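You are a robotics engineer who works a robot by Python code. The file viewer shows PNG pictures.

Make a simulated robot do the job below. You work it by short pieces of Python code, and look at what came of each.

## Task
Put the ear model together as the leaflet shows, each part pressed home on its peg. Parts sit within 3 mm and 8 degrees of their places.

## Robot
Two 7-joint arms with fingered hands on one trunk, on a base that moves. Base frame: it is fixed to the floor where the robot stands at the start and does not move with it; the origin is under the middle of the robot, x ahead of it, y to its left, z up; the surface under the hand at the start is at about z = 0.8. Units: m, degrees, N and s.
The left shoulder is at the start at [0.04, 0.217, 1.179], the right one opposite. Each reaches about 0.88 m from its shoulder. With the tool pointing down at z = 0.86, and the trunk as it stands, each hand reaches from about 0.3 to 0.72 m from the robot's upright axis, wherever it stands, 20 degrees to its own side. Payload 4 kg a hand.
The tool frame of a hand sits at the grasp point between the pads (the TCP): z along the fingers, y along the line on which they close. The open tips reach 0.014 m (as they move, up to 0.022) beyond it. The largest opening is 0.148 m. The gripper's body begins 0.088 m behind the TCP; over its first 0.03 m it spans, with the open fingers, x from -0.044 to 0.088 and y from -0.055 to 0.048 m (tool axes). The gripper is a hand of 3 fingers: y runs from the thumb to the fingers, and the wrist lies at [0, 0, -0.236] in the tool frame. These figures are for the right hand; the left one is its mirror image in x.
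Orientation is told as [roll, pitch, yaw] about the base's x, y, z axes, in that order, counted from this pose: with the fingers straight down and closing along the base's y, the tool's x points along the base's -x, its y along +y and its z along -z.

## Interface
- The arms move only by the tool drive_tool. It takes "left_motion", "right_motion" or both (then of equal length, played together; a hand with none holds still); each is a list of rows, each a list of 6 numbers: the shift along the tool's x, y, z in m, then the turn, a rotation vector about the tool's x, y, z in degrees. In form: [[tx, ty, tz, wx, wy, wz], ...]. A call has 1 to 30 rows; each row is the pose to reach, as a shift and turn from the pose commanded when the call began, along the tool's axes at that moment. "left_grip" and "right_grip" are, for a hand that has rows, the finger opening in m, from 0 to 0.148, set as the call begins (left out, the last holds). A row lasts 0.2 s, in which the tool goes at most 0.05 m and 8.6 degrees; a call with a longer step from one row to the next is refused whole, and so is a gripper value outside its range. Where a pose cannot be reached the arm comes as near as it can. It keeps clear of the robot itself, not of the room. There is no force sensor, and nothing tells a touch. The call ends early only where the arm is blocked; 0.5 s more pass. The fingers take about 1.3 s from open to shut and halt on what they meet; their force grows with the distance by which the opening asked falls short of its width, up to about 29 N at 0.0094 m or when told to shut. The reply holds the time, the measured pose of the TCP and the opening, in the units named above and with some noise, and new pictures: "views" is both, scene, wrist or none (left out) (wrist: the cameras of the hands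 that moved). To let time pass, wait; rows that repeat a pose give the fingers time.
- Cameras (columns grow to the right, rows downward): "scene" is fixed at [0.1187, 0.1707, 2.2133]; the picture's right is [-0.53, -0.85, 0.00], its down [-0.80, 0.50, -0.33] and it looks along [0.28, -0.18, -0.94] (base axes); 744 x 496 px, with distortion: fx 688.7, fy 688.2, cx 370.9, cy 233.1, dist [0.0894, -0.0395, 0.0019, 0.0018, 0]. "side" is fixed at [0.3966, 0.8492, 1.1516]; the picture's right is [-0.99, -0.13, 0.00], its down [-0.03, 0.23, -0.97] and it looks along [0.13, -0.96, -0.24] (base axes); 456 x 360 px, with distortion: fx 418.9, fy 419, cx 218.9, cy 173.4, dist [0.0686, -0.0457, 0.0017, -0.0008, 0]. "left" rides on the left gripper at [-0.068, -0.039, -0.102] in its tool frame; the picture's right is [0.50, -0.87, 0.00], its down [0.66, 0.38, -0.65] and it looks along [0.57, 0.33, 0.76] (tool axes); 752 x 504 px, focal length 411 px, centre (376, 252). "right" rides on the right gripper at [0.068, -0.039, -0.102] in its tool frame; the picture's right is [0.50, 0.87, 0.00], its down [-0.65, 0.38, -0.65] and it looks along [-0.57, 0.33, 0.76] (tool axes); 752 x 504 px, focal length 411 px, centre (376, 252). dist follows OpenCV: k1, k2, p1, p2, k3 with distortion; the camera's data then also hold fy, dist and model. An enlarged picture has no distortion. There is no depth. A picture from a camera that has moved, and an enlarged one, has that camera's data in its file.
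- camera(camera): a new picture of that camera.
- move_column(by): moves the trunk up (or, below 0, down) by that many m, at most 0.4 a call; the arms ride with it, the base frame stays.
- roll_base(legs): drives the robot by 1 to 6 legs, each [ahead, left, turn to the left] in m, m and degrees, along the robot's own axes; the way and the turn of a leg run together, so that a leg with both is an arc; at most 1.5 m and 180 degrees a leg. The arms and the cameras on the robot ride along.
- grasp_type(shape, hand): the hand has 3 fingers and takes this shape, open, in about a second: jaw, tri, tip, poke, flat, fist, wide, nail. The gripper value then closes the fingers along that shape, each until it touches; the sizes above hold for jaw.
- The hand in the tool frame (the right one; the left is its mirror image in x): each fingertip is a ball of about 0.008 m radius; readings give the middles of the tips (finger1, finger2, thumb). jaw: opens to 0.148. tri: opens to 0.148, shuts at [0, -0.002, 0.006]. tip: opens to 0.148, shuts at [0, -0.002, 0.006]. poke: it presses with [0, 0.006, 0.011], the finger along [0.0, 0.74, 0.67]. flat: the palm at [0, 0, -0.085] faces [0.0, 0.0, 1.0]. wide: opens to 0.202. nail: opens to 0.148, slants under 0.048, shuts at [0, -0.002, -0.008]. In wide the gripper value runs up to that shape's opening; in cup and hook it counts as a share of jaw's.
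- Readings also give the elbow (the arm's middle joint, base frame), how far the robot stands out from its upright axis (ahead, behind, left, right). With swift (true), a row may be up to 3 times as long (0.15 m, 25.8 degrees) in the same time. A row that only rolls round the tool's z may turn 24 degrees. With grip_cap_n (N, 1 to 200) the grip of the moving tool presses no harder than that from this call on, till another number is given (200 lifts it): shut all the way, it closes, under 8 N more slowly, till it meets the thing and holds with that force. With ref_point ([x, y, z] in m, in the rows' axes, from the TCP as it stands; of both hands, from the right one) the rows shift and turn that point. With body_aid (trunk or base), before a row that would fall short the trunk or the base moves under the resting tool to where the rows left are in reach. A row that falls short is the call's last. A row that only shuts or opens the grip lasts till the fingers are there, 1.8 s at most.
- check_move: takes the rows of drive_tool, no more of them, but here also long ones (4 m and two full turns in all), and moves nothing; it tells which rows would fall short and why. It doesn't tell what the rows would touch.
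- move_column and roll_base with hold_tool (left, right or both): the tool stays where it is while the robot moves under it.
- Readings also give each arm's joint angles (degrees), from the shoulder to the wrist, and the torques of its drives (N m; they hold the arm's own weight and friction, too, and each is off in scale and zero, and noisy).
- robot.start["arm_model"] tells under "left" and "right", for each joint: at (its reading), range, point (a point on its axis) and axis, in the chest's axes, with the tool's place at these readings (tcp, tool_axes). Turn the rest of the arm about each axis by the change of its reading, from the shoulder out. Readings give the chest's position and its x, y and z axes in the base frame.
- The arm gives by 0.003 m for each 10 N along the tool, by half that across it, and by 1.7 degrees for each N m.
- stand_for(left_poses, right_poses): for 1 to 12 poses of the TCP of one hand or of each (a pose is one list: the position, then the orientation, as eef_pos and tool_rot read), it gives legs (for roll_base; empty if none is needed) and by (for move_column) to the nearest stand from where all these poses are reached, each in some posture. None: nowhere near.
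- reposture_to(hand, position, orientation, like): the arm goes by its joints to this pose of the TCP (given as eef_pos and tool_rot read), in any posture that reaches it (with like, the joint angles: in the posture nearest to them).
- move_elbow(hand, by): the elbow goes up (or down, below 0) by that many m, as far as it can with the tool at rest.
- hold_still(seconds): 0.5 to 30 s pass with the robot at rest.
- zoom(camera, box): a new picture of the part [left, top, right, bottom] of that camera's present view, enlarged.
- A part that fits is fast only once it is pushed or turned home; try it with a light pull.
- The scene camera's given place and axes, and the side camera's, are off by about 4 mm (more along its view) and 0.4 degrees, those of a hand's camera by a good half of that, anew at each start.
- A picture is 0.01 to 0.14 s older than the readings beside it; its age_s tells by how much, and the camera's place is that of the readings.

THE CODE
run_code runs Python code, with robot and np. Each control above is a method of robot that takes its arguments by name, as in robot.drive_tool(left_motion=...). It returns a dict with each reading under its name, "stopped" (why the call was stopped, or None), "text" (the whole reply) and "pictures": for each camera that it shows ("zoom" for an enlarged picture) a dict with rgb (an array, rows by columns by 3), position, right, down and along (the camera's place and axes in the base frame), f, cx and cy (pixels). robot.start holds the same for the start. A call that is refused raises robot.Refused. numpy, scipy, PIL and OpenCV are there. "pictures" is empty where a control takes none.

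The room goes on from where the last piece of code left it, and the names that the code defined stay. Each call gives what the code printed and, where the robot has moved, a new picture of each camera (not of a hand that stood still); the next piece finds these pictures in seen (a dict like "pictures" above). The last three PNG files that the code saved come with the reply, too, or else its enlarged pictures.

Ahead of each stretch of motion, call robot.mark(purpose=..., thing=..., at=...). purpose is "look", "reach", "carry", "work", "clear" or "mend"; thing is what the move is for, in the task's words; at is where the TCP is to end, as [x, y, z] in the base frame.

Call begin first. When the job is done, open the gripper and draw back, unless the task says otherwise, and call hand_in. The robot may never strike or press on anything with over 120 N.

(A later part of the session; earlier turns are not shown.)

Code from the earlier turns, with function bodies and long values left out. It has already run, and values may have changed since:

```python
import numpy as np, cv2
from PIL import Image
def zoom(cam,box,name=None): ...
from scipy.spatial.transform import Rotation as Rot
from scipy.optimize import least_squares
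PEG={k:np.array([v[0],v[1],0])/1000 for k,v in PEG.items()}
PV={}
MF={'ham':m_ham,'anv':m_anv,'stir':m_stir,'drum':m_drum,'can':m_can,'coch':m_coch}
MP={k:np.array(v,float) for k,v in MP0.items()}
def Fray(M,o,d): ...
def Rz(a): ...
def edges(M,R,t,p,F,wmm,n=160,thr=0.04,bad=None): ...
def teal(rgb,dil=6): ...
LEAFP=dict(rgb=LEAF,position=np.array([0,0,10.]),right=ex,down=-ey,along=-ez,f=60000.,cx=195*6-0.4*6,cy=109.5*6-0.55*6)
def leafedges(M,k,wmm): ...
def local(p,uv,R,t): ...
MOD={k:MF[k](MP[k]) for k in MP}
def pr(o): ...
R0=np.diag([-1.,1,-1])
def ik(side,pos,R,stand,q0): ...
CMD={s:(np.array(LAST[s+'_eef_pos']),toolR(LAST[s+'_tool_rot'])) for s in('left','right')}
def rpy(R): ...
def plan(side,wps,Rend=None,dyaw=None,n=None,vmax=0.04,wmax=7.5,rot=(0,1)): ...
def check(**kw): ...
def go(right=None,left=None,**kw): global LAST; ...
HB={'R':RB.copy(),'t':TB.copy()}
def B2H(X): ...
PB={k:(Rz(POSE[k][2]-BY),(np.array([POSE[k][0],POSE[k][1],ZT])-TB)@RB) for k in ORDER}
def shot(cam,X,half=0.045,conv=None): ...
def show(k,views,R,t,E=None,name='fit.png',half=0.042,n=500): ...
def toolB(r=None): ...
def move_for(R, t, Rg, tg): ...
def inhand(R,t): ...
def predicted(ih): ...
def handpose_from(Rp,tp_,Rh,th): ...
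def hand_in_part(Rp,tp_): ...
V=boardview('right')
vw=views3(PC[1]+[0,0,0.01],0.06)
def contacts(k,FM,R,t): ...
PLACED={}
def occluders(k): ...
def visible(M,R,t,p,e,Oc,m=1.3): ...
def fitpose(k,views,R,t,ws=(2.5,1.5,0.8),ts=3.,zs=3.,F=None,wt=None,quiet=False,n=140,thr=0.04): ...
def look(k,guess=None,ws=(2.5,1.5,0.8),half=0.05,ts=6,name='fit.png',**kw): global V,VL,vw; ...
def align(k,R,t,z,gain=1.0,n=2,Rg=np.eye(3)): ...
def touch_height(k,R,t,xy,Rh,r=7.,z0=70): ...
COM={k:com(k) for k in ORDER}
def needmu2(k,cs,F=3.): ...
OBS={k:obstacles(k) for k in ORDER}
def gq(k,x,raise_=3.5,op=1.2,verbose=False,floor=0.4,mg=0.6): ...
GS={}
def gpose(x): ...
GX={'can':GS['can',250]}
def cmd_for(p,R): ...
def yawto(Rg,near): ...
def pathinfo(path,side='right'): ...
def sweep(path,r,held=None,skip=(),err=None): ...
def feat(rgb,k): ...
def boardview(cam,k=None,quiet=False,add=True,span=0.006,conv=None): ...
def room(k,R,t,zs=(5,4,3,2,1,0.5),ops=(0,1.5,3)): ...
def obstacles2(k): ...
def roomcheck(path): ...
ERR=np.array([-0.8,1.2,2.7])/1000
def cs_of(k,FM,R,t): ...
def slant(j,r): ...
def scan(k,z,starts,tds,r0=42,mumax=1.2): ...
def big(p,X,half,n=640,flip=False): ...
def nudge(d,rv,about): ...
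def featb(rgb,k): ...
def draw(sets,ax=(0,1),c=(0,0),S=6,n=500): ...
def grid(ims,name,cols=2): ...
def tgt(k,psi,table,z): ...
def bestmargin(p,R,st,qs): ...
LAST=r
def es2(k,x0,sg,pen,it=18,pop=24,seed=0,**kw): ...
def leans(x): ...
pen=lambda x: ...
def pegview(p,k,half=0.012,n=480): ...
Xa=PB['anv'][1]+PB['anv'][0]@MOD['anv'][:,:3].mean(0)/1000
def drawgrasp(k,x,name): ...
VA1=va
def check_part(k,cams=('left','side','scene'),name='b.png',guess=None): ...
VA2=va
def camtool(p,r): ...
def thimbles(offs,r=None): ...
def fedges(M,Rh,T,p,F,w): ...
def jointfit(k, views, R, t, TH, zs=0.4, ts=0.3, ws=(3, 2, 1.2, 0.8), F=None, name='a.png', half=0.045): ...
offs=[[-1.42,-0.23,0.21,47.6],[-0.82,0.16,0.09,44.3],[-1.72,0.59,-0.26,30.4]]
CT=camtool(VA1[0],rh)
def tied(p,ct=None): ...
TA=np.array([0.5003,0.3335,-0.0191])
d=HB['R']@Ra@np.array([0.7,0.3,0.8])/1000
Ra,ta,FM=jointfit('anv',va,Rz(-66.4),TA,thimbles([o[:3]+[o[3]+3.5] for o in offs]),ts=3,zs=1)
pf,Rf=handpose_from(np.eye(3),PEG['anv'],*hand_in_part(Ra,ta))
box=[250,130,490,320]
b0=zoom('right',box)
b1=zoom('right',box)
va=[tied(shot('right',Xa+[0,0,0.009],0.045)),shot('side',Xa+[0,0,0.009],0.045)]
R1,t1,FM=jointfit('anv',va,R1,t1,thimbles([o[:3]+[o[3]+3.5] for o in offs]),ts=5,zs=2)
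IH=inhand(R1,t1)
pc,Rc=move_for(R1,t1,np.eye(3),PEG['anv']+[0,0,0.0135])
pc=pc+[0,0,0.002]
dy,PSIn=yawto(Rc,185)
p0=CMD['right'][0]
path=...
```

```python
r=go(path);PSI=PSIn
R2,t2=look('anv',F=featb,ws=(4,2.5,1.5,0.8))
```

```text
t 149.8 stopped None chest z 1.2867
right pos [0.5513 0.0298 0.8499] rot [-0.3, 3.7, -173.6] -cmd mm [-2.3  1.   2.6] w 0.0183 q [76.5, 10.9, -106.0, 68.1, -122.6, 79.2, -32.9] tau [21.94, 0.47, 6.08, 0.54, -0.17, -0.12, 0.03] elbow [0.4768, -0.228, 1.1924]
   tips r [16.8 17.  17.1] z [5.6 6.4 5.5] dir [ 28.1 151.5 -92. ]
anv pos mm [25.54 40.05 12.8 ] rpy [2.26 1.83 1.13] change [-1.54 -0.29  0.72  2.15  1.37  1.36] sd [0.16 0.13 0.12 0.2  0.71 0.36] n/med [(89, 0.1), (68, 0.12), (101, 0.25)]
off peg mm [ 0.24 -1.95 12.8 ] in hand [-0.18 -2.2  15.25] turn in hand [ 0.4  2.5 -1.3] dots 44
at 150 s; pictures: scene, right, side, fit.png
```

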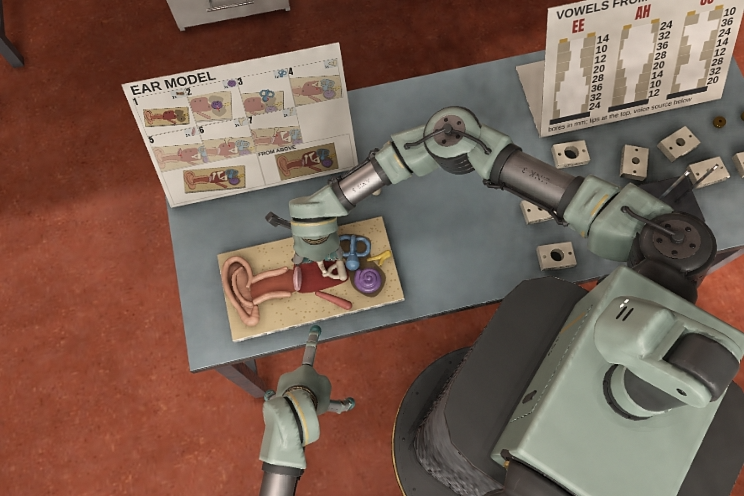

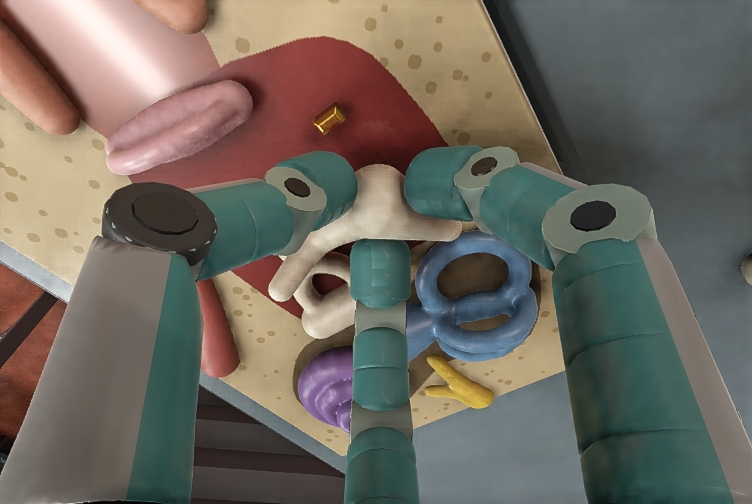

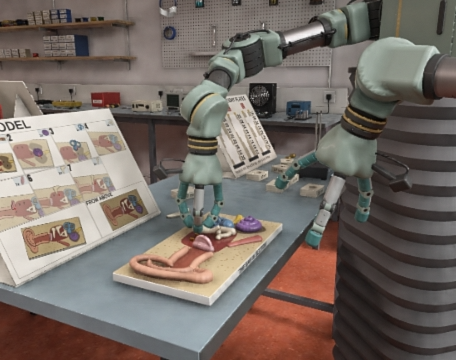

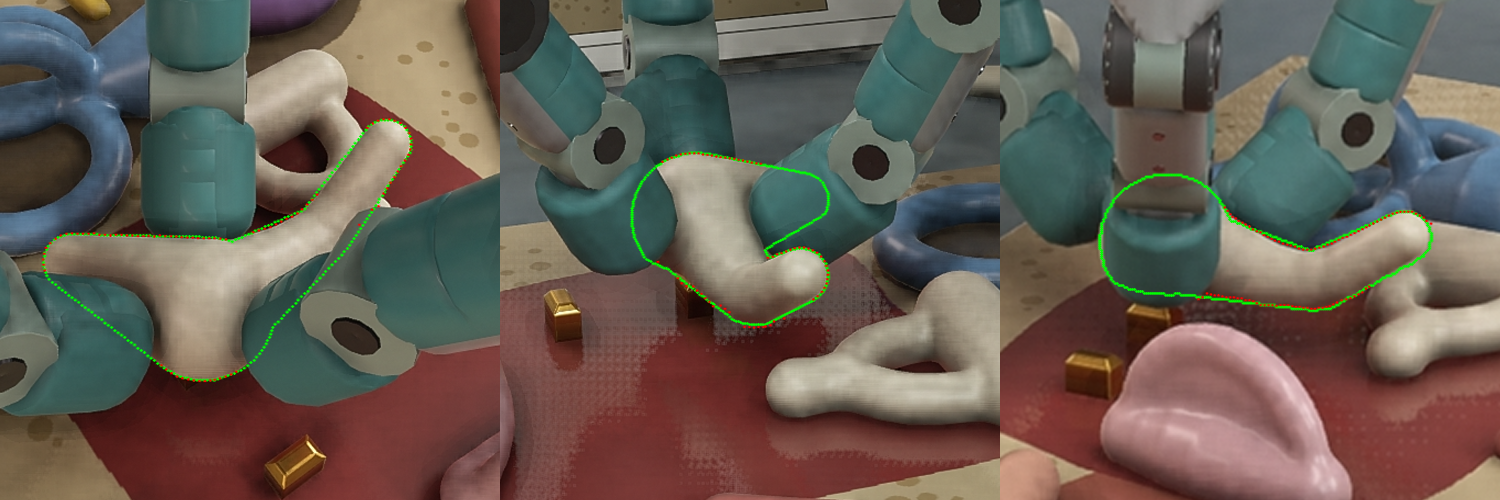

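```python
def refit(k,groups,ws=(1.5,1.0,0.8),n=130):
    # groups: dict(views,R,t,flat,F,Oc,off)
    p0=MP[k].copy();npar=len(p0);P=p0.copy();G=[dict(g,x=np.zeros(6),o=np.zeros((len(g['views']),2))) for g in groups];lf=np.array([-0.5,0,0.])
    for g in G: g['Fs']=[g['F'](p['rgb'],k) for p in g['views']]
    def pose(g,x): return Rot.from_rotvec(np.radians(x[3:])).as_matrix()@g['R'],g['t']+x[:3]/1000
    def sh(p,o): return dict(p,position=p['position']+(o[0]*p['right']+o[1]*p['down'])/1000)
    for w in ws:
        M=MF[k](P)
        for g in G:
            R,t=pose(g,g['x']);g['E']=[]
            for p,F_,o in zip(g['views'],g['Fs'],g['o']):
                q=sh(p,o);e=edges(M,R,t,q,F_,w,n,0.04,bad=teal(p['rgb'],4) if g['Oc'] is None else None);g['E'].append(e if g['Oc'] is None else visible(M,R,t,q,e,g['Oc']))
        EL=leafedges(M,k,1.2);oL,dL=local(LEAFP,EL,np.eye(3),PEG[k])
        def un(x):
            i=npar+3;o=[]
            for g in G: m=len(g['views']);o.append((x[i:i+6],x[i+6:i+6+2*m].reshape(m,2)));i+=6+2*m
            return o
        def f(x,det=False):
            M=MF[k](x[:npar]);r=[];pr=[]
            for g,(gx,go_) in zip(G,un(x)):
                R,t=pose(g,gx);r+=[Fray(M,*local(sh(p,o),e,R,t)) for p,e,o in zip(g['views'],g['E'],go_) if len(e)]
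                pr+=[(go_/np.array(g['off'])[:,None]).ravel()*2,gx/([5,5,0.2,0.05,0.05,8] if g['flat'] else [5,5,5,6,6,8])*2]
            r.append(Fray(M,oL+[x[npar+1],x[npar+2],0],dL)-x[npar])
            if det: return r
            r=np.concatenate(r)/0.2;r=r/(1+(r/1.5)**2)**.35
            return np.r_[r,np.concatenate(pr),(x[:npar]-p0)/1.5*2,x[npar+1:npar+3]/0.25*2]
        x0=np.r_[P,lf,np.concatenate([np.r_[g['x'],g['o'].ravel()] for g in G])]
        def jac(x):
            f0=f(x);return np.stack([(f(x+np.eye(len(x))[i]*0.02)-f0)/0.02 for i in range(len(x))],1)
        x=least_squares(f,x0,jac=jac,max_nfev=6).x;P=x[:npar];lf=x[npar:npar+3]
        for g,(gx,go_) in zip(G,un(x)): g['x'],g['o']=gx,go_
    print('par',P.round(2),'\nchange',(P-p0).round(2),'leaf',lf.round(2));print([(len(a),float(np.median(np.abs(a)).round(2))) for a in f(x,True)])
    out=[]
    for g in G:
        R,t=pose(g,g['x']);print((t*1000).round(2),Rot.from_matrix(R).as_euler('xyz',degrees=True).round(2),g['o'].round(2).tolist());out.append((R,t,g))
    return P,out
VW2=list(vw)
gr=[dict(views=VW2,R=R2,t=t2,flat=False,F=featb,Oc=occluders('anv'),off=[0.1,0.1,0.2]),
    dict(views=[VA1[0],VA1[1],VA2[0],PV['anv']['scene']],R=Rz(-66.3),t=np.array([0.5003,0.3335,-0.0191]),flat=True,F=feat,Oc=None,off=[1,0.3,1.5,2])]
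P_,out=refit('anv',gr)
```

```text
par [  6.14  11.2   11.94  24.7   11.99   2.04   5.15   4.13   9.69   1.75 -28.39   2.63   5.29   4.44 -45.1   14.74   4.49] 
change [-0.09  0.   -0.06 -0.11 -0.1  -0.14  0.04  0.38 -0.01 -0.04  0.05 -0.69 -0.12 -0.   -0.13  0.18 -0.09] leaf [-0.77  0.05  0.14]
[(93, 0.07), (71, 0.12), (101, 0.23), (94, 0.08), (172, 0.09), (115, 0.07), (202, 0.06)]
[25.56 40.17 13.  ] [2.57 1.63 1.2 ] [[-0.02, 0.03], [-0.02, 0.05], [-0.13, 0.17]]
[500.99 333.95 -19.08] [ -0.01   0.01 -66.52] [[-0.11, -0.62], [0.14, -0.12], [-1.05, -1.03], [0.0, 0.0]]
at 150 s; pictures: none, as the robot has not moved
```

```python
MP['anv']=P_;MOD['anv']=MF['anv'](P_);R2,t2=out[0][:2];IH=inhand(R2,t2)
room('anv',R2,t2,zs=(6,5,4,3,2,1),ops=(0,1.5,3))
r=align('anv',R2,t2,0.0092,gain=0.92,n=2)
R3,t3=look('anv',F=featb)
```

```text
6 [[25.2, 11.6, 3.6], [26.1, 10.6, 3.2], [27.2, 9.6, 3.0]] floor 6.2
5 [[24.8, 11.1, 2.7], [25.8, 10.0, 2.3], [26.9, 9.0, 2.1]] floor 5.2
4 [[24.5, 10.5, 1.8], [25.5, 9.4, 1.4], [26.6, 8.4, 1.1]] floor 4.2
3 [[24.2, 9.9, 1.0], [25.2, 8.9, 0.5], [26.3, 7.8, 0.2]] floor 3.2
2 [[24.0, 9.1, 0.2], [25.0, 8.4, -0.4], [26.0, 7.3, -0.7]] floor 2.2
1 [[23.7, 8.4, -0.6], [24.8, 7.7, -1.2], [25.8, 6.8, -1.6]] floor 1.2
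step mm [ 2.4  -0.1  -3.76]
t 150.7 stopped None chest z 1.2867
right pos [0.555  0.0311 0.8467] rot [0.5, 0.6, -174.6] -cmd mm [-1.   2.4  3.2] w 0.0183 q [75.9, 9.4, -105.3, 62.6, -118.8, 80.8, -37.9] tau [21.65, -0.51, 6.25, -0.33, -0.03, -0.02, -0.1] elbow [0.4771, -0.2169, 1.193]
   tips r [16.8 17.  17.1] z [5.6 6.4 5.5] dir [ 28.1 151.5 -92. ]
anv pos mm [25.53 42.54  9.75] rpy [-0.13  0.39 -0.33] change [ 1.85 -0.11  0.   -0.18  0.73 -0.47] sd [0.15 0.12 0.11 0.18 0.71 0.35] n/med [(87, 0.1), (92, 0.11), (106, 0.19)]
off peg mm [0.23 0.54 9.75] in hand [-0.92 -0.49 15.06] turn in hand [0.7 0.1 0.5] dots 46
at 151 s; pictures: scene, right, side, fit.png
```

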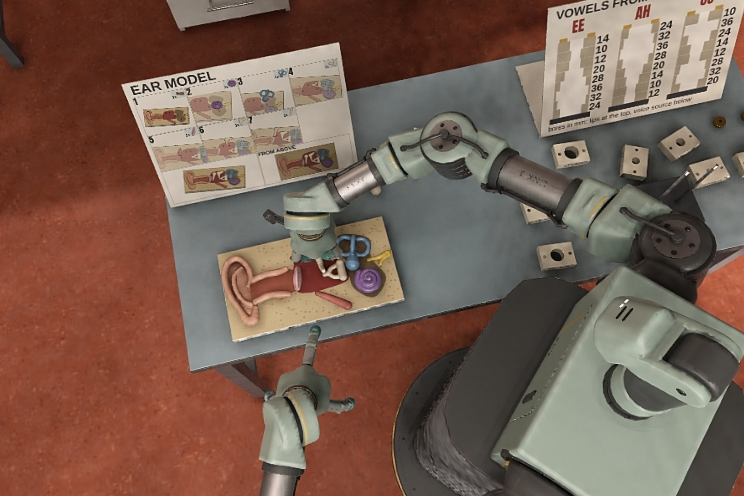

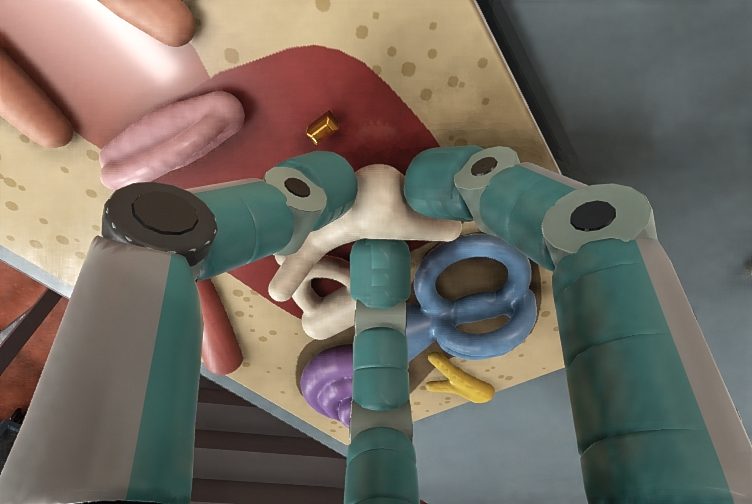

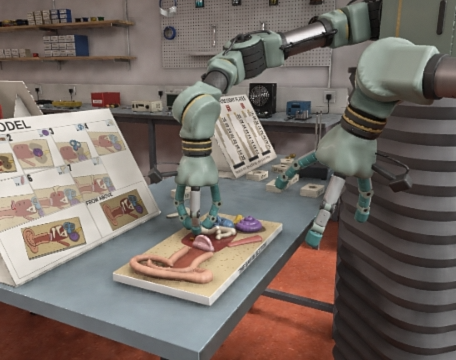

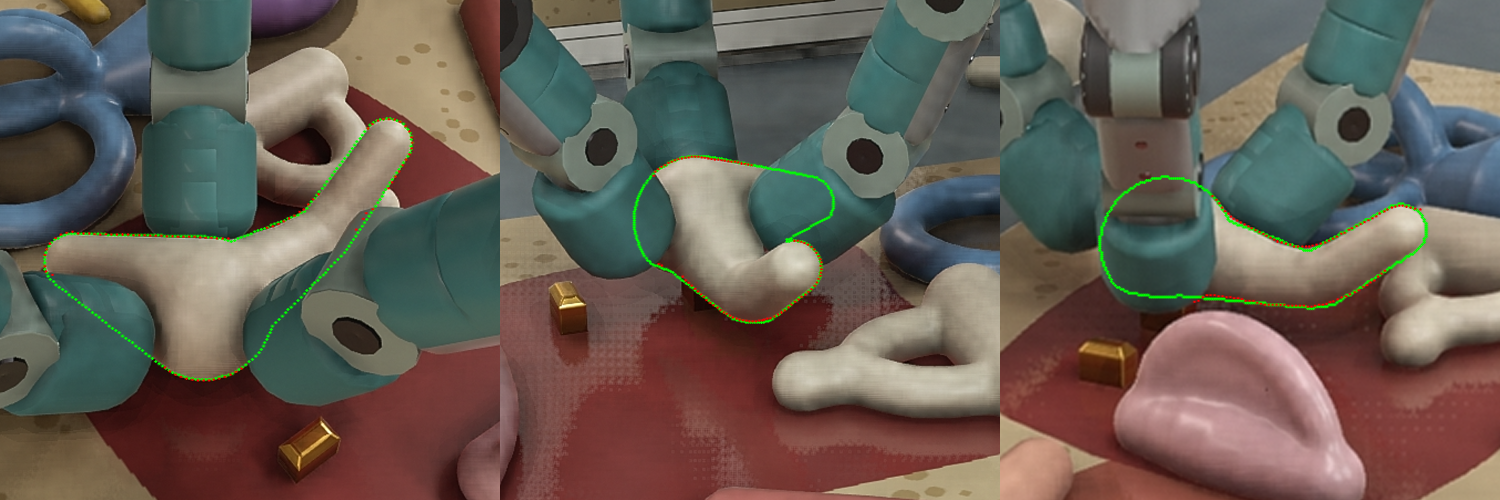

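```python
IH=inhand(R3,t3)
pc,Rc=move_for(R3,t3,R3,PEG['anv']+[0.0,0.0001,0.0040]);p0=CMD['right'][0]
r=go([(np.r_[pc[:2],p0[2]-0.0015],Rc),(np.r_[pc[:2],p0[2]-0.004],Rc),(pc,Rc)])
R4,t4=look('anv',F=featb)
```

```text
t 151.8 stopped None chest z 1.2867
right pos [0.5539 0.0313 0.8413] rot [0.5, 0.6, -174.6] -cmd mm [-1.7  2.2  3.5] w 0.0185 q [75.3, 9.1, -105.4, 61.9, -118.9, 80.3, -37.9] tau [21.42, 0.64, 5.39, 0.31, -0.16, -0.05, 0.02] elbow [0.4741, -0.2167, 1.1878]
   tips r [16.8 17.  17.1] z [5.6 6.4 5.5] dir [ 28.1 151.5 -92. ]
anv pos mm [25.31 41.91  4.54] rpy [ 0.22  0.92 -0.17] change [-0.37  0.47  0.19  0.35  0.53  0.15] sd [0.14 0.11 0.11 0.18 0.65 0.32] n/med [(89, 0.08), (106, 0.11), (82, 0.18)]
off peg mm [ 0.01 -0.09  4.54] in hand [-0.34 -0.64 14.87] turn in hand [ 0.3  0.5 -0.1] dots 42
at 152 s; pictures: scene, right, side, fit.png
```

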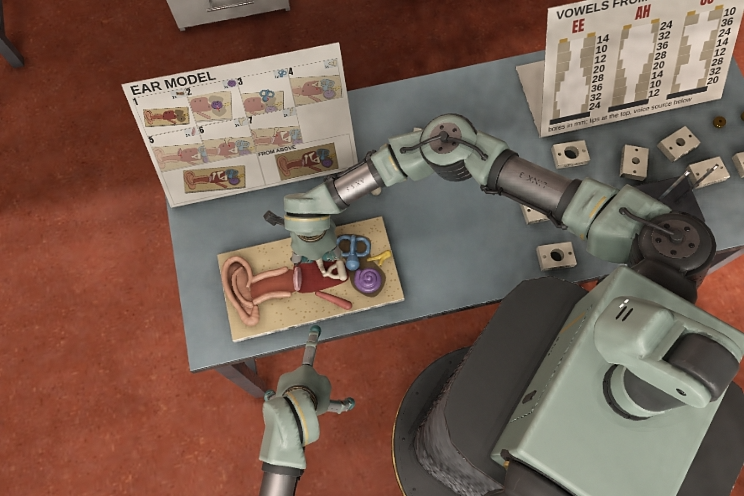

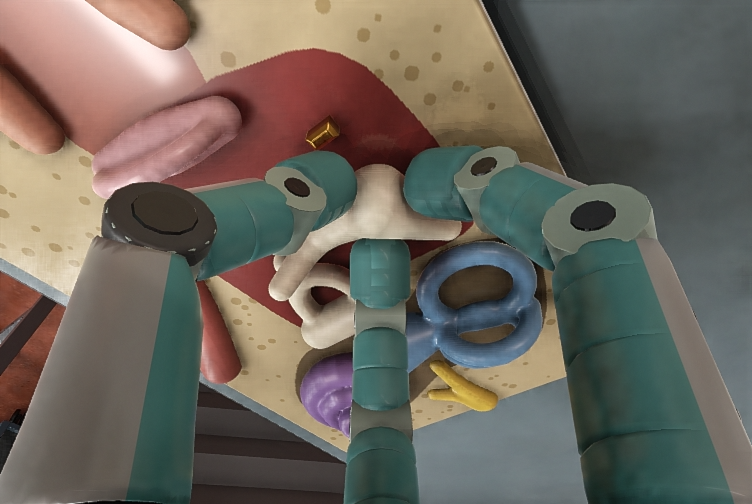

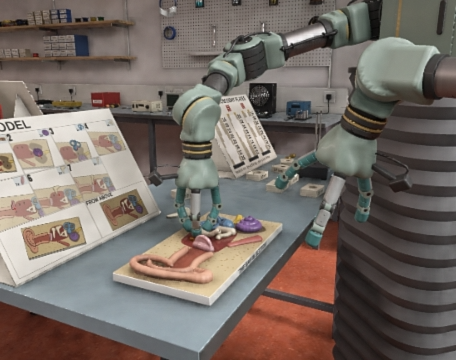

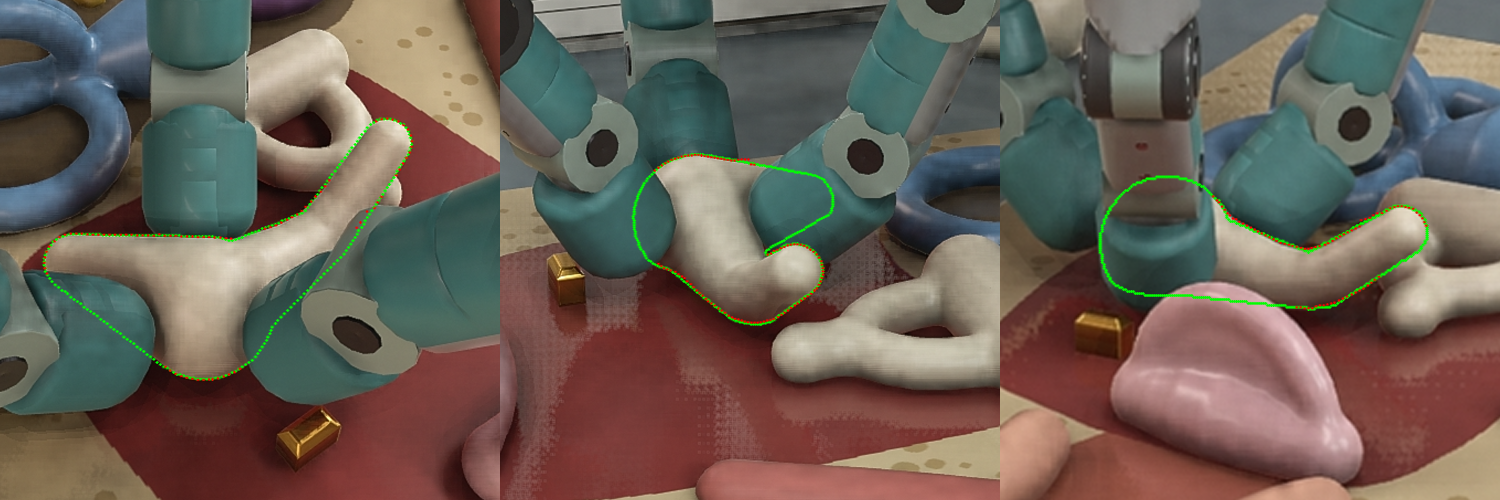

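```python
r=go([CMD['right']],right_grip=0.0235)
R5,t5=look('anv',guess=(np.eye(3),PEG['anv']+[0,0,0.0012]),F=featb,ws=(3.5,2.5,1.5,0.8))
```

```text
t 152.6 stopped None chest z 1.2867
right pos [0.5536 0.0308 0.8409] rot [0.5, 0.6, -174.6] -cmd mm [-2.   1.7  3.1] w 0.0223 q [75.3, 9.2, -105.4, 61.9, -118.9, 80.3, -37.9] tau [21.81, -0.36, 5.4, -0.22, -0.13, -0.04, -0.02] elbow [0.4741, -0.2167, 1.1878]
   tips r [19.2 20.  18.7] z [6.6 7.  5.7] dir [ 28.3 150.  -88.8]
anv pos mm [25.14 41.95  0.95] rpy [-0.02  0.78 -0.86] change [-0.16 -0.05 -0.25 -0.02  0.78 -0.86] sd [0.13 0.11 0.1  0.16 0.57 0.27] n/med [(104, 0.1), (98, 0.1), (73, 0.15)]
off peg mm [-0.16 -0.05  0.95] in hand [ 0.08 -1.27 18.06] turn in hand [0.3 0.3 0.5] dots 42
at 153 s; pictures: scene, right, side, fit.png
```

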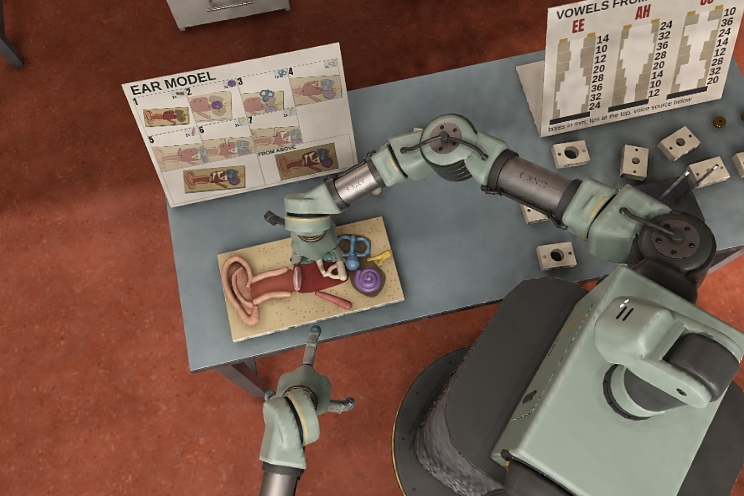

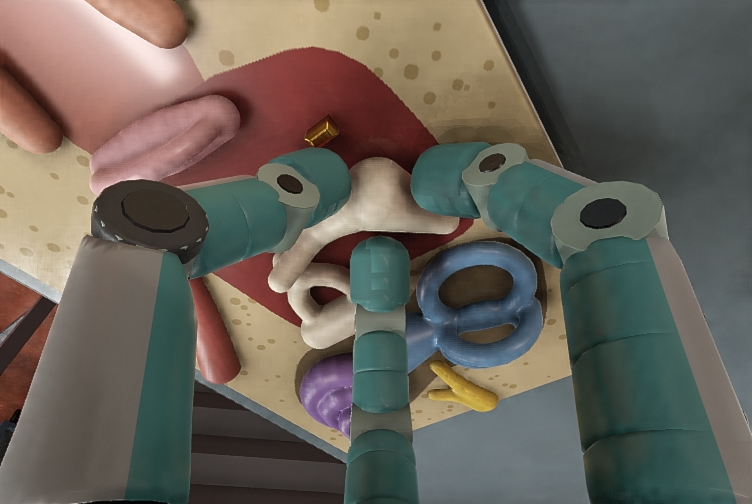

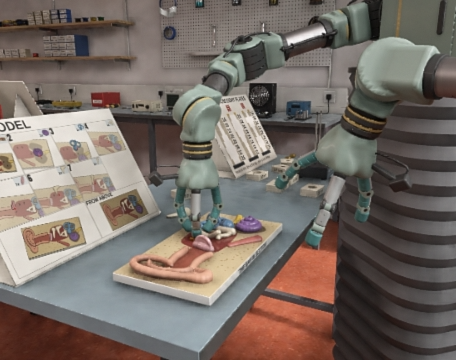

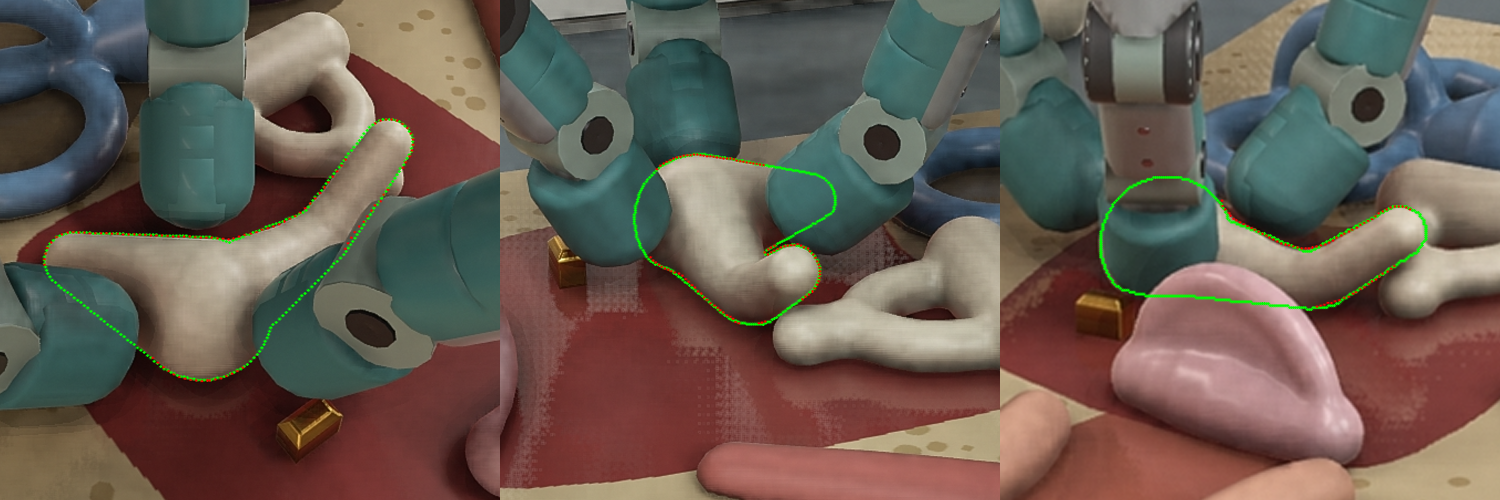

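```python
PLACED['anv']=(R5,t5)
pb,Rb=toolB();Rh=Rb@R0
for dxy in ((0,0),(1,0),(0,1),(-1,0),(0,-1)): print(dxy,touch_height('anv',R5,t5,PEG['anv'][:2]*1000+dxy,Rh))
# true hand place from the hand camera
ht=V['o']-V['R']@CT[1].T@CT[0];print('hand by camera',ht*1000,'by reading',pb*1000)
```

```text
(0, 0) (np.float64(29.900238590733203), [np.float64(-0.8), np.float64(-0.7), np.float64(1.5)])
(1, 0) (np.float64(29.872493339609733), [np.float64(-0.8), np.float64(-0.3), np.float64(1.0)])
(0, 1) (np.float64(30.175780132671168), [np.float64(0.0), np.float64(-0.8), np.float64(1.6)])
(-1, 0) (np.float64(30.296660311040938), [np.float64(-0.5), np.float64(-0.8), np.float64(2.4)])
(0, -1) (np.float64(30.59349395158582), [np.float64(-0.8), np.float64(0.2), np.float64(2.3)])
hand by camera [27.2956 41.4373 18.2459] by reading [26.2728 42.1475 19.021 ]
at 153 s; pictures: none, as the robot has not moved
```

```python
pc,Rc=CMD['right'];z0=toolB()[0][2]*1000
robot.mark(purpose='work',thing='anvil',at=B2H(PEG['anv']+[0.001,0,0.030]).tolist())
side_=HB['R']@np.array([-0.0005,0.0003,0])
r=go([(pc+[0,0,0.006],Rc),(pc+side_+[0,0,(34.5-z0)/1000],Rc)])
pt=pc+side_+[0,0,(29.5-z0)/1000]
r=go([(pt+[0,0,d/1000],Rc) for d in (4.5,2.5,0,-3,-6,-7.5)],right_grip=0.0,grip_cap_n=20)
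print(toolB()[0]*1000)
R6,t6=look('anv',guess=(R5,t5),F=featb)
```

```text
t 153.7 stopped None chest z 1.2867
right pos [0.5547 0.0303 0.8561] rot [0.5, 0.6, -174.6] -cmd mm [-1.4  0.9  2.9] w 0.0234 q [76.9, 9.7, -105.3, 63.6, -118.6, 81.6, -37.6] tau [22.32, -0.3, 5.98, -0.21, -0.06, -0.03, -0.09] elbow [0.4756, -0.2213, 1.1995]
   tips r [19.2 19.8 18.7] z [6.6 6.  5.7] dir [ 28.3 149.7 -88.8]
t 156.1 stopped None chest z 1.2885
right pos [0.5562 0.0314 0.8513] rot [0.5, 0.8, -174.5] -cmd mm [ 0.1  2.  10.6] w 0.0002 q [76.3, 9.2, -105.3, 62.2, -118.5, 81.0, -38.2] tau [14.98, -1.3, 2.48, -0.34, 0.03, -0.54, 0.04] elbow [0.4777, -0.2167, 1.1914]
   tips r [5.9 8.4 6.2] z [7.9 5.7 6.1] dir [ 36.1 153.1 -88.2]
[24.8836 44.4236 29.4214]
anv pos mm [25.05 42.38  1.03] rpy [ 0.28  0.51 -0.7 ] change [-0.1   0.43  0.08  0.3  -0.27  0.15] sd [0.17 0.15 0.13 0.19 0.61 0.21] n/med [(14, 0.05), (102, 0.07), (89, 0.18)]
off peg mm [-0.25  0.38  1.03] in hand [-2.34 -0.93 28.36] turn in hand [-0.1  0.2  0.5] dots 47
at 156 s; pictures: scene, right, side, fit.png
```

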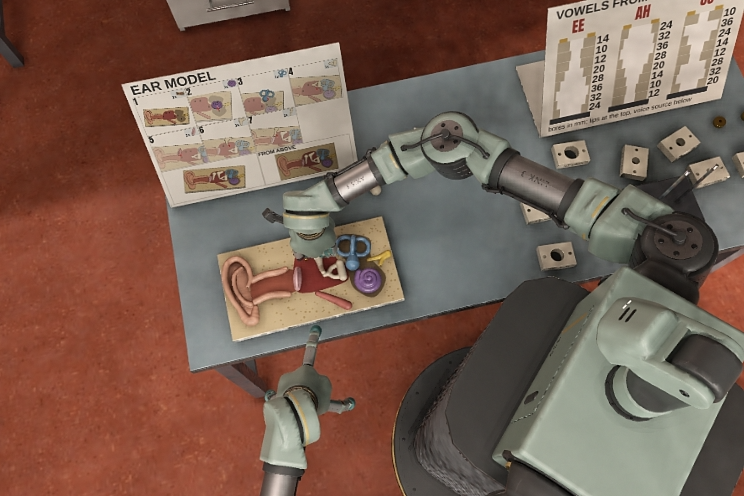

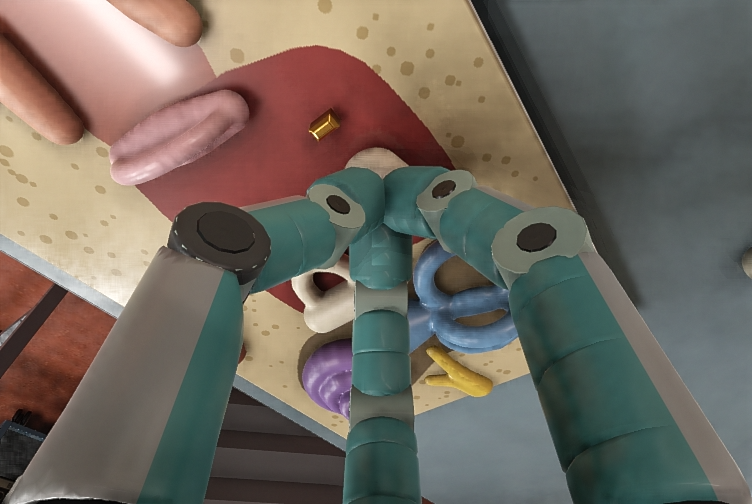

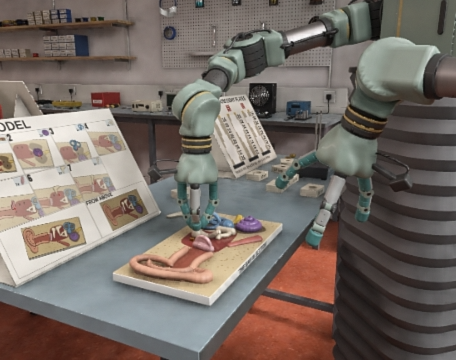

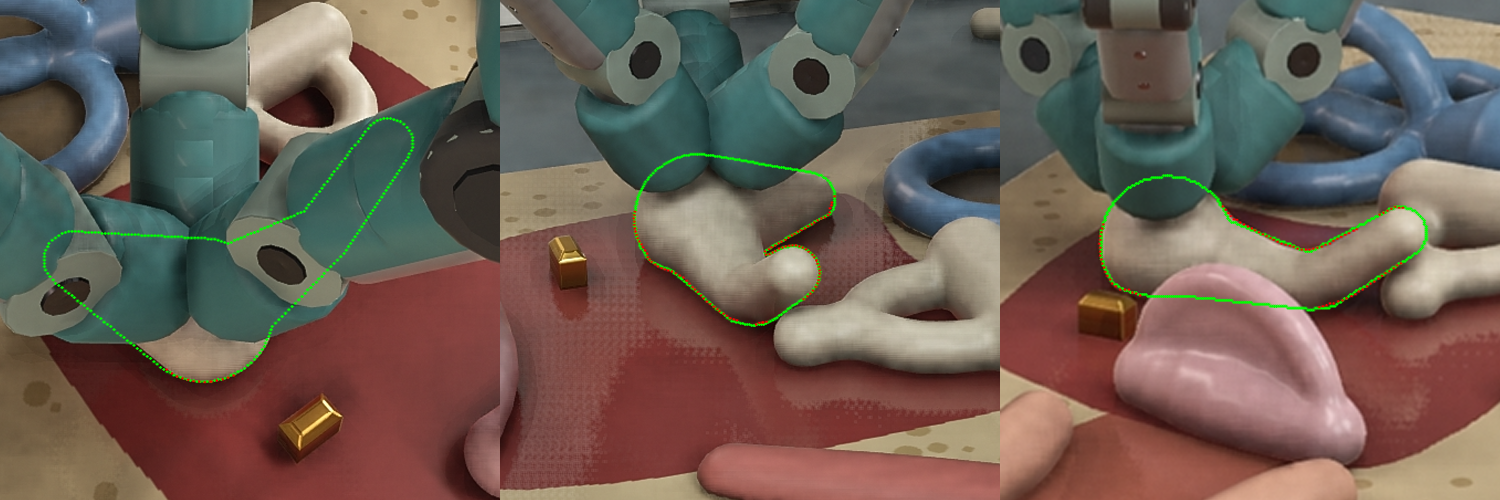

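```python
OBS['ham']=obstacles2('ham')
Xh=PB['ham'][1]+PB['ham'][0]@MOD['ham'][:,:3].mean(0)/1000
for key in (('ham',62),('ham',182),('ham',302)):
    gq('ham',GS[key],verbose=True);pg,Rg_=handpose_from(*PB['ham'],*gpose(GS[key]));print(rpy(Rg_).round(1),end=' ');roomcheck([(pg+[0,0,u],Rg_) for u in (0,0.02,0.04)])
Image.fromarray(np.hstack([drawgrasp('ham',GS['ham',a],'') for a in (62,182,302)])).save('b.png')
vh=[shot(c,Xh,0.045) for c in ('scene','side','left')]
Rm_,tm_,E=fitpose('ham',vh[1:2],*PB['ham'],ws=(3,2,1.2),ts=0.1,zs=0.1)
show('ham',vh,*PB['ham'],None,half=0.045,name='a.png');print(COM['ham'],MP['ham'].round(1))
```

```text
ham [64.4 -0.5  0.3 14.8 -4.9 -0.2 16.9] cost 0.34 mu 0.33 r  16.7  17.0  16.6 | up  14.6  16.8  19.4 | floor   1.0   0.5   0.5 | own   3.9   3.9   3.8 | seat  -0.9   5.1   1.7 | raised   0.8   6.3   2.4
[  4.4   2.3 -69.8] room mm [43, 50, 57]
ham [188.1   0.5  -0.3  14.8   1.6  -3.1  16.7] cost 0.46 mu 0.33 r  16.5  16.9  16.9 | up  14.5  16.7  19.3 | floor   0.4   0.7   0.8 | own   3.9   3.9   3.8 | seat   4.7  -1.6   4.8 | raised   5.5   0.1   6.2
[ 3.3  1.2 53.9] room mm [34, 41, 48]
ham [311.4   0.3   0.9  15.    0.7   2.5  16.7] cost 0.42 mu 0.34 r  16.9  16.5  16.7 | up  15.4  17.6  20.2 | floor   0.6   0.6   1.5 | own   3.9   3.8   3.8 | seat   2.0   5.1  -1.5 | raised   3.4   5.8   0.3
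[  2.2   1.4 177.1] room mm [36, 43, 51]
ham pos mm [182.97 162.89 -19.25] rpy [   0.     -0.   -116.09] change [-0.25 -0.21 -0.   -0.   -0.   -0.22] sd [0.46 0.57 0.1  0.1  0.1  1.  ] n/med [(87, 0.07)]
(array([-1.7935, -9.7366,  6.2235]), np.float64(9.209824000000001)) [  6.3  12.1   4.3   7.3  -9.  -48.9   2.1   4.6]
at 156 s; pictures: b.png, a.png
```

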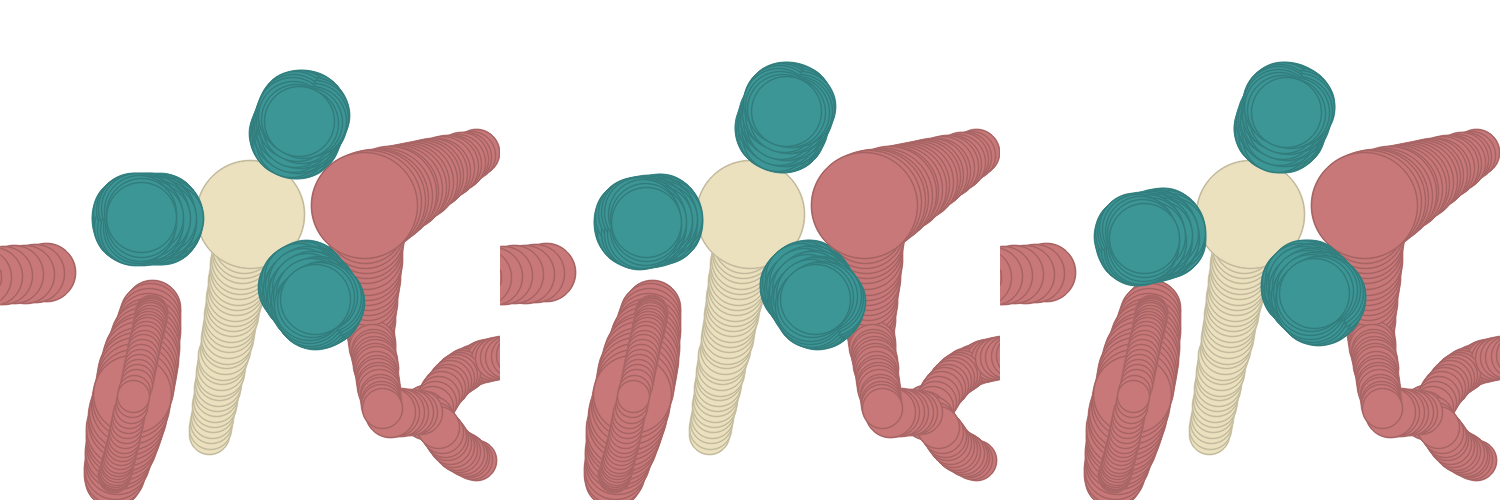

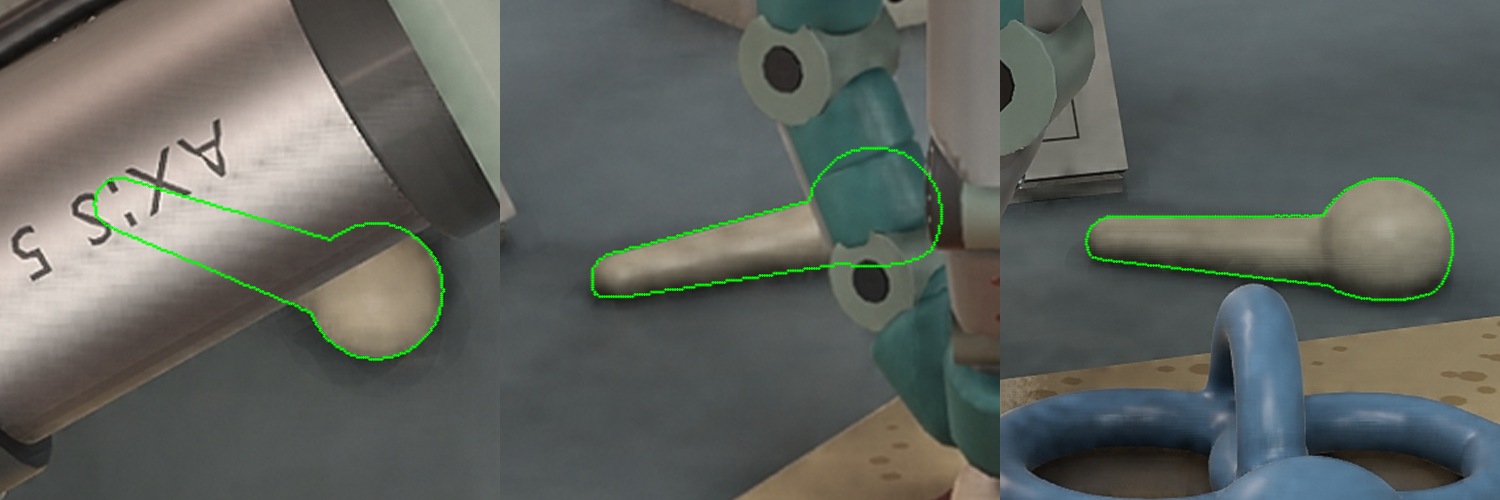

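```python
for s,x0 in enumerate((GS['ham',302],[303,0,0,15,3,0,16.8],[303,0,0,15.5,-3,-3,16.8])):
    GS['ham',400+s]=es2('ham',x0,[4,.6,.6,.5,3,3,.3],lambda x:0,seed=s,raise_=4.0,op=1.5,mg=1.2,it=22)
```

```text
ham [306.7   0.5   0.4  14.6   2.    3.4  16.9] cost 0.32 mu 0.32 r  16.9  16.9  16.7 | up  13.9  16.1  18.7 | floor   0.4   0.4   0.5 | own   3.9   3.9   3.1 | seat   3.0   3.4  -0.4 | raised   4.7   4.3   1.4
ham [307.5   0.3   0.4  14.8   2.7   3.1  16.7] cost 0.33 mu 0.33 r  16.7  16.8  16.8 | up  14.6  16.9  19.5 | floor   0.5   0.9   0.6 | own   3.9   3.9   3.2 | seat   2.9   3.9  -0.5 | raised   4.5   4.8   1.3
ham [306.3   0.3   0.6  14.6   2.1   3.5  16.8] cost 0.32 mu 0.32 r  16.8  16.8  17.0 | up  13.8  16.1  18.7 | floor   0.5   0.4   0.4 | own   3.9   3.9   3.0 | seat   3.4   3.5  -0.3 | raised   5.1   4.3   1.5
at 156 s; pictures: none, as the robot has not moved
```

```python
GX['ham']=np.array([306.7,0.4,0.45,14.8,2.2,3.3,16.8]);gq('ham',GX['ham'],verbose=True,raise_=4,op=1.5)
Rh,th=gpose(GX['ham']);pg,Rg_=handpose_from(*PB['ham'],Rh,th+[0,0,20])
pc,Rc=cmd_for(pg,Rg_);pc=pc-[0,0,0.0005];dy,PSIn=yawto(Rc,172);print(dy,PSIn,pg)
p0=CMD['right'][0]
path=plan('right',[p0+[0,0,0.04],p0+[0.04,-0.04,0.045],pc+[-0.005,0.03,0.04],pc],Rend=Rc,dyaw=dy,rot=(0.15,0.85),n=10)
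print(len(path));pathinfo(path);sweep(path,22);sweep(path[:3],12);roomcheck(path);check(right=path)
print(np.round([p for p,_ in path],3))
# the later placing pose
pf,Rf=handpose_from(np.eye(3),PEG['ham']+[0,0,0.004],Rh,th);print(rpy(Rf),ik('right',pf,Rf,[0.0129,-0.1579,24.2,1.288],np.r_[LAST['right_joint angles'][:6],-140])[:2])
```

```text
ham [306.7   0.4   0.4  14.8   2.2   3.3  16.8] cost 0.33 mu 0.33 r  16.8  16.8  16.7 | up  14.6  16.8  19.4 | floor   0.6   0.7   0.7 | own   3.9   3.9   3.1 | seat   3.2   3.5  -0.3 | raised   4.9   4.4   1.5
-13.042114947313962 172.38778425981818 [ 0.6182 -0.1563  0.8374]
10
max step mm 29.0 deg 2.5
clearance [8.5, 17.6, 28.0, 28.0, 35.3, 51.1, 39.7, 22.5, 15.7, 13.9]
clearance [1.0, 14.2, 30.1]
room mm [136, 137, 125, 110, 94, 78, 62, 49, 44, 44]
every row is in reach
right fingertips at the last pose, as now bent (base frame): [[0.622, -0.16, 0.832], [0.611, -0.159, 0.832], [0.619, -0.15, 0.832]]
[[ 0.556  0.029  0.847]
 [ 0.563  0.021  0.864]
 [ 0.576 -0.003  0.874]
 [ 0.587 -0.029  0.876]
 [ 0.596 -0.057  0.874]
 [ 0.604 -0.084  0.869]
 [ 0.61  -0.112  0.862]
 [ 0.616 -0.137  0.851]
 [ 0.618 -0.153  0.839]
 [ 0.619 -0.158  0.834]]
[  3.7272   1.3325 -71.6541] (array([  73.6979,    5.2113, -104.0576,   55.054 , -119.2214,   77.0079, -141.9787]), np.float64(4.524508668693839e-05))
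at 156 s; pictures: scene, side
```

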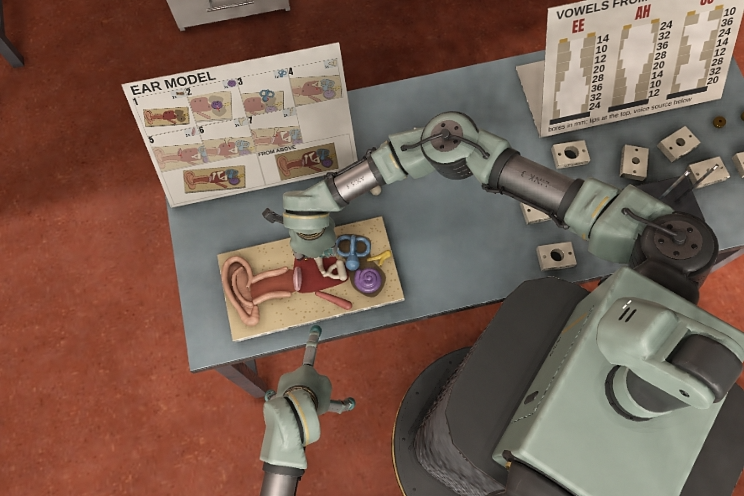

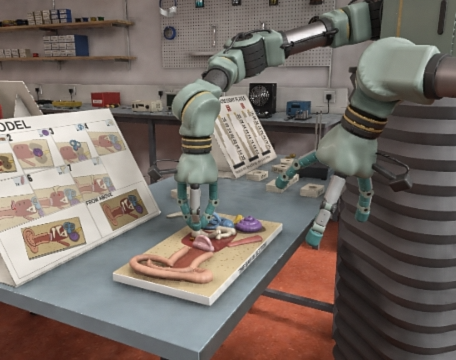

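```python
p0,R_=CMD['right']
robot.mark(purpose='clear',thing='anvil',at=(p0+ERR+[0,0,0.016]).tolist())
r=go([(p0+[0,0,0.008],R_),(p0+[0.001,-0.001,0.016],R_)])
p0=CMD['right'][0]
path=plan('right',[p0+[0.008,-0.008,0.02],p0+[0.04,-0.04,0.028],pc+[-0.005,0.03,0.04],pc],Rend=Rc,dyaw=dy,rot=(0.1,0.85),n=9)
sweep(path,22);roomcheck(path)
robot.mark(purpose='reach',thing='hammer',at=handpose_from(*PB['ham'],Rh,th)[0].tolist())
r=go(path,right_grip=0.028);PSI=PSIn
VL=boardview('left',add=False)
vh=[shot(c,Xh,0.045) for c in ('right','side','left')];VH1=vh;RH1=LAST
Rm_,tm_,E=fitpose('ham',vh[1:],*PB['ham'],ws=(3,2,1.2),ts=0.3,zs=0.5)
Rm2,tm2,E=fitpose('ham',vh,Rm_,tm_,ws=(3,2,1.2),ts=0.3,zs=0.5)
show('ham',vh,Rm2,tm2,E,half=0.045,name='a.png')
PLACED['anv']=check_part('anv',cams=('left','side'))
```

```text
t 157.2 stopped None chest z 1.2876
right pos [0.5541 0.0292 0.8628] rot [0.5, 0.6, -174.7] -cmd mm [-3.   0.8  6.1] w 0.0002 q [77.5, 10.1, -105.4, 64.4, -118.3, 81.8, -37.5] tau [21.63, -0.71, 6.32, -0.42, -0.03, 0.02, -0.03] elbow [0.4783, -0.2195, 1.2012]
   tips r [5.9 8.4 6.2] z [7.9 5.7 6.1] dir [ 36.1 153.1 -88.2]
clearance [18.6, 24.7, 29.3, 32.7, 46.9, 44.1, 24.7, 16.0, 13.9]
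room mm [140, 130, 114, 98, 81, 65, 50, 45, 44]
t 160.2 stopped None chest z 1.2881
right pos [ 0.6176 -0.1534  0.8377] rot [3.7, 1.1, 172.5] -cmd mm [-1.4  4.1  3.5] w 0.0259 q [76.5, 32.0, -107.7, 74.4, -119.6, 78.4, -34.2] tau [19.73, 1.79, 5.93, -0.15, -0.14, 0.05, 0.09] elbow [0.4934, -0.3608, 1.2042]
   tips r [21.8 22.1 22.3] z [6.4 6.1 5.9] dir [ 30.  149.8 -91.5]
left dots 95 of 102 res px 0.05 sd [0.04 0.04 0.02] vs model mm [-0.16  0.86  0.  ] deg [-0.05 -0.    0.01]
ham pos mm [183.16 163.04 -19.37] rpy [   0.      0.01 -116.15] change [-0.05 -0.05 -0.12  0.01 -0.01 -0.28] sd [0.19 0.22 0.1  0.25 0.23 0.54] n/med [(148, 0.06), (153, 0.07)]
ham pos mm [183.08 163.13 -19.4 ] rpy [  -0.14    0.01 -115.81] change [-0.08  0.08 -0.04  0.07  0.13  0.35] sd [0.08 0.08 0.06 0.23 0.2  0.16] n/med [(152, 0.11), (149, 0.07), (153, 0.07)]
anv pos mm [25.27 42.23  1.03] rpy [ 0.08 -0.32 -0.56] change [ 0.13  0.28  0.08  0.09 -1.1   0.3 ] sd [0.18 0.17 0.12 0.18 0.6  0.22] n/med [(91, 0.08), (115, 0.19)]
off peg [-0.03  0.23  1.03]
at 160 s; pictures: scene, right, side, a.png, b.png
```

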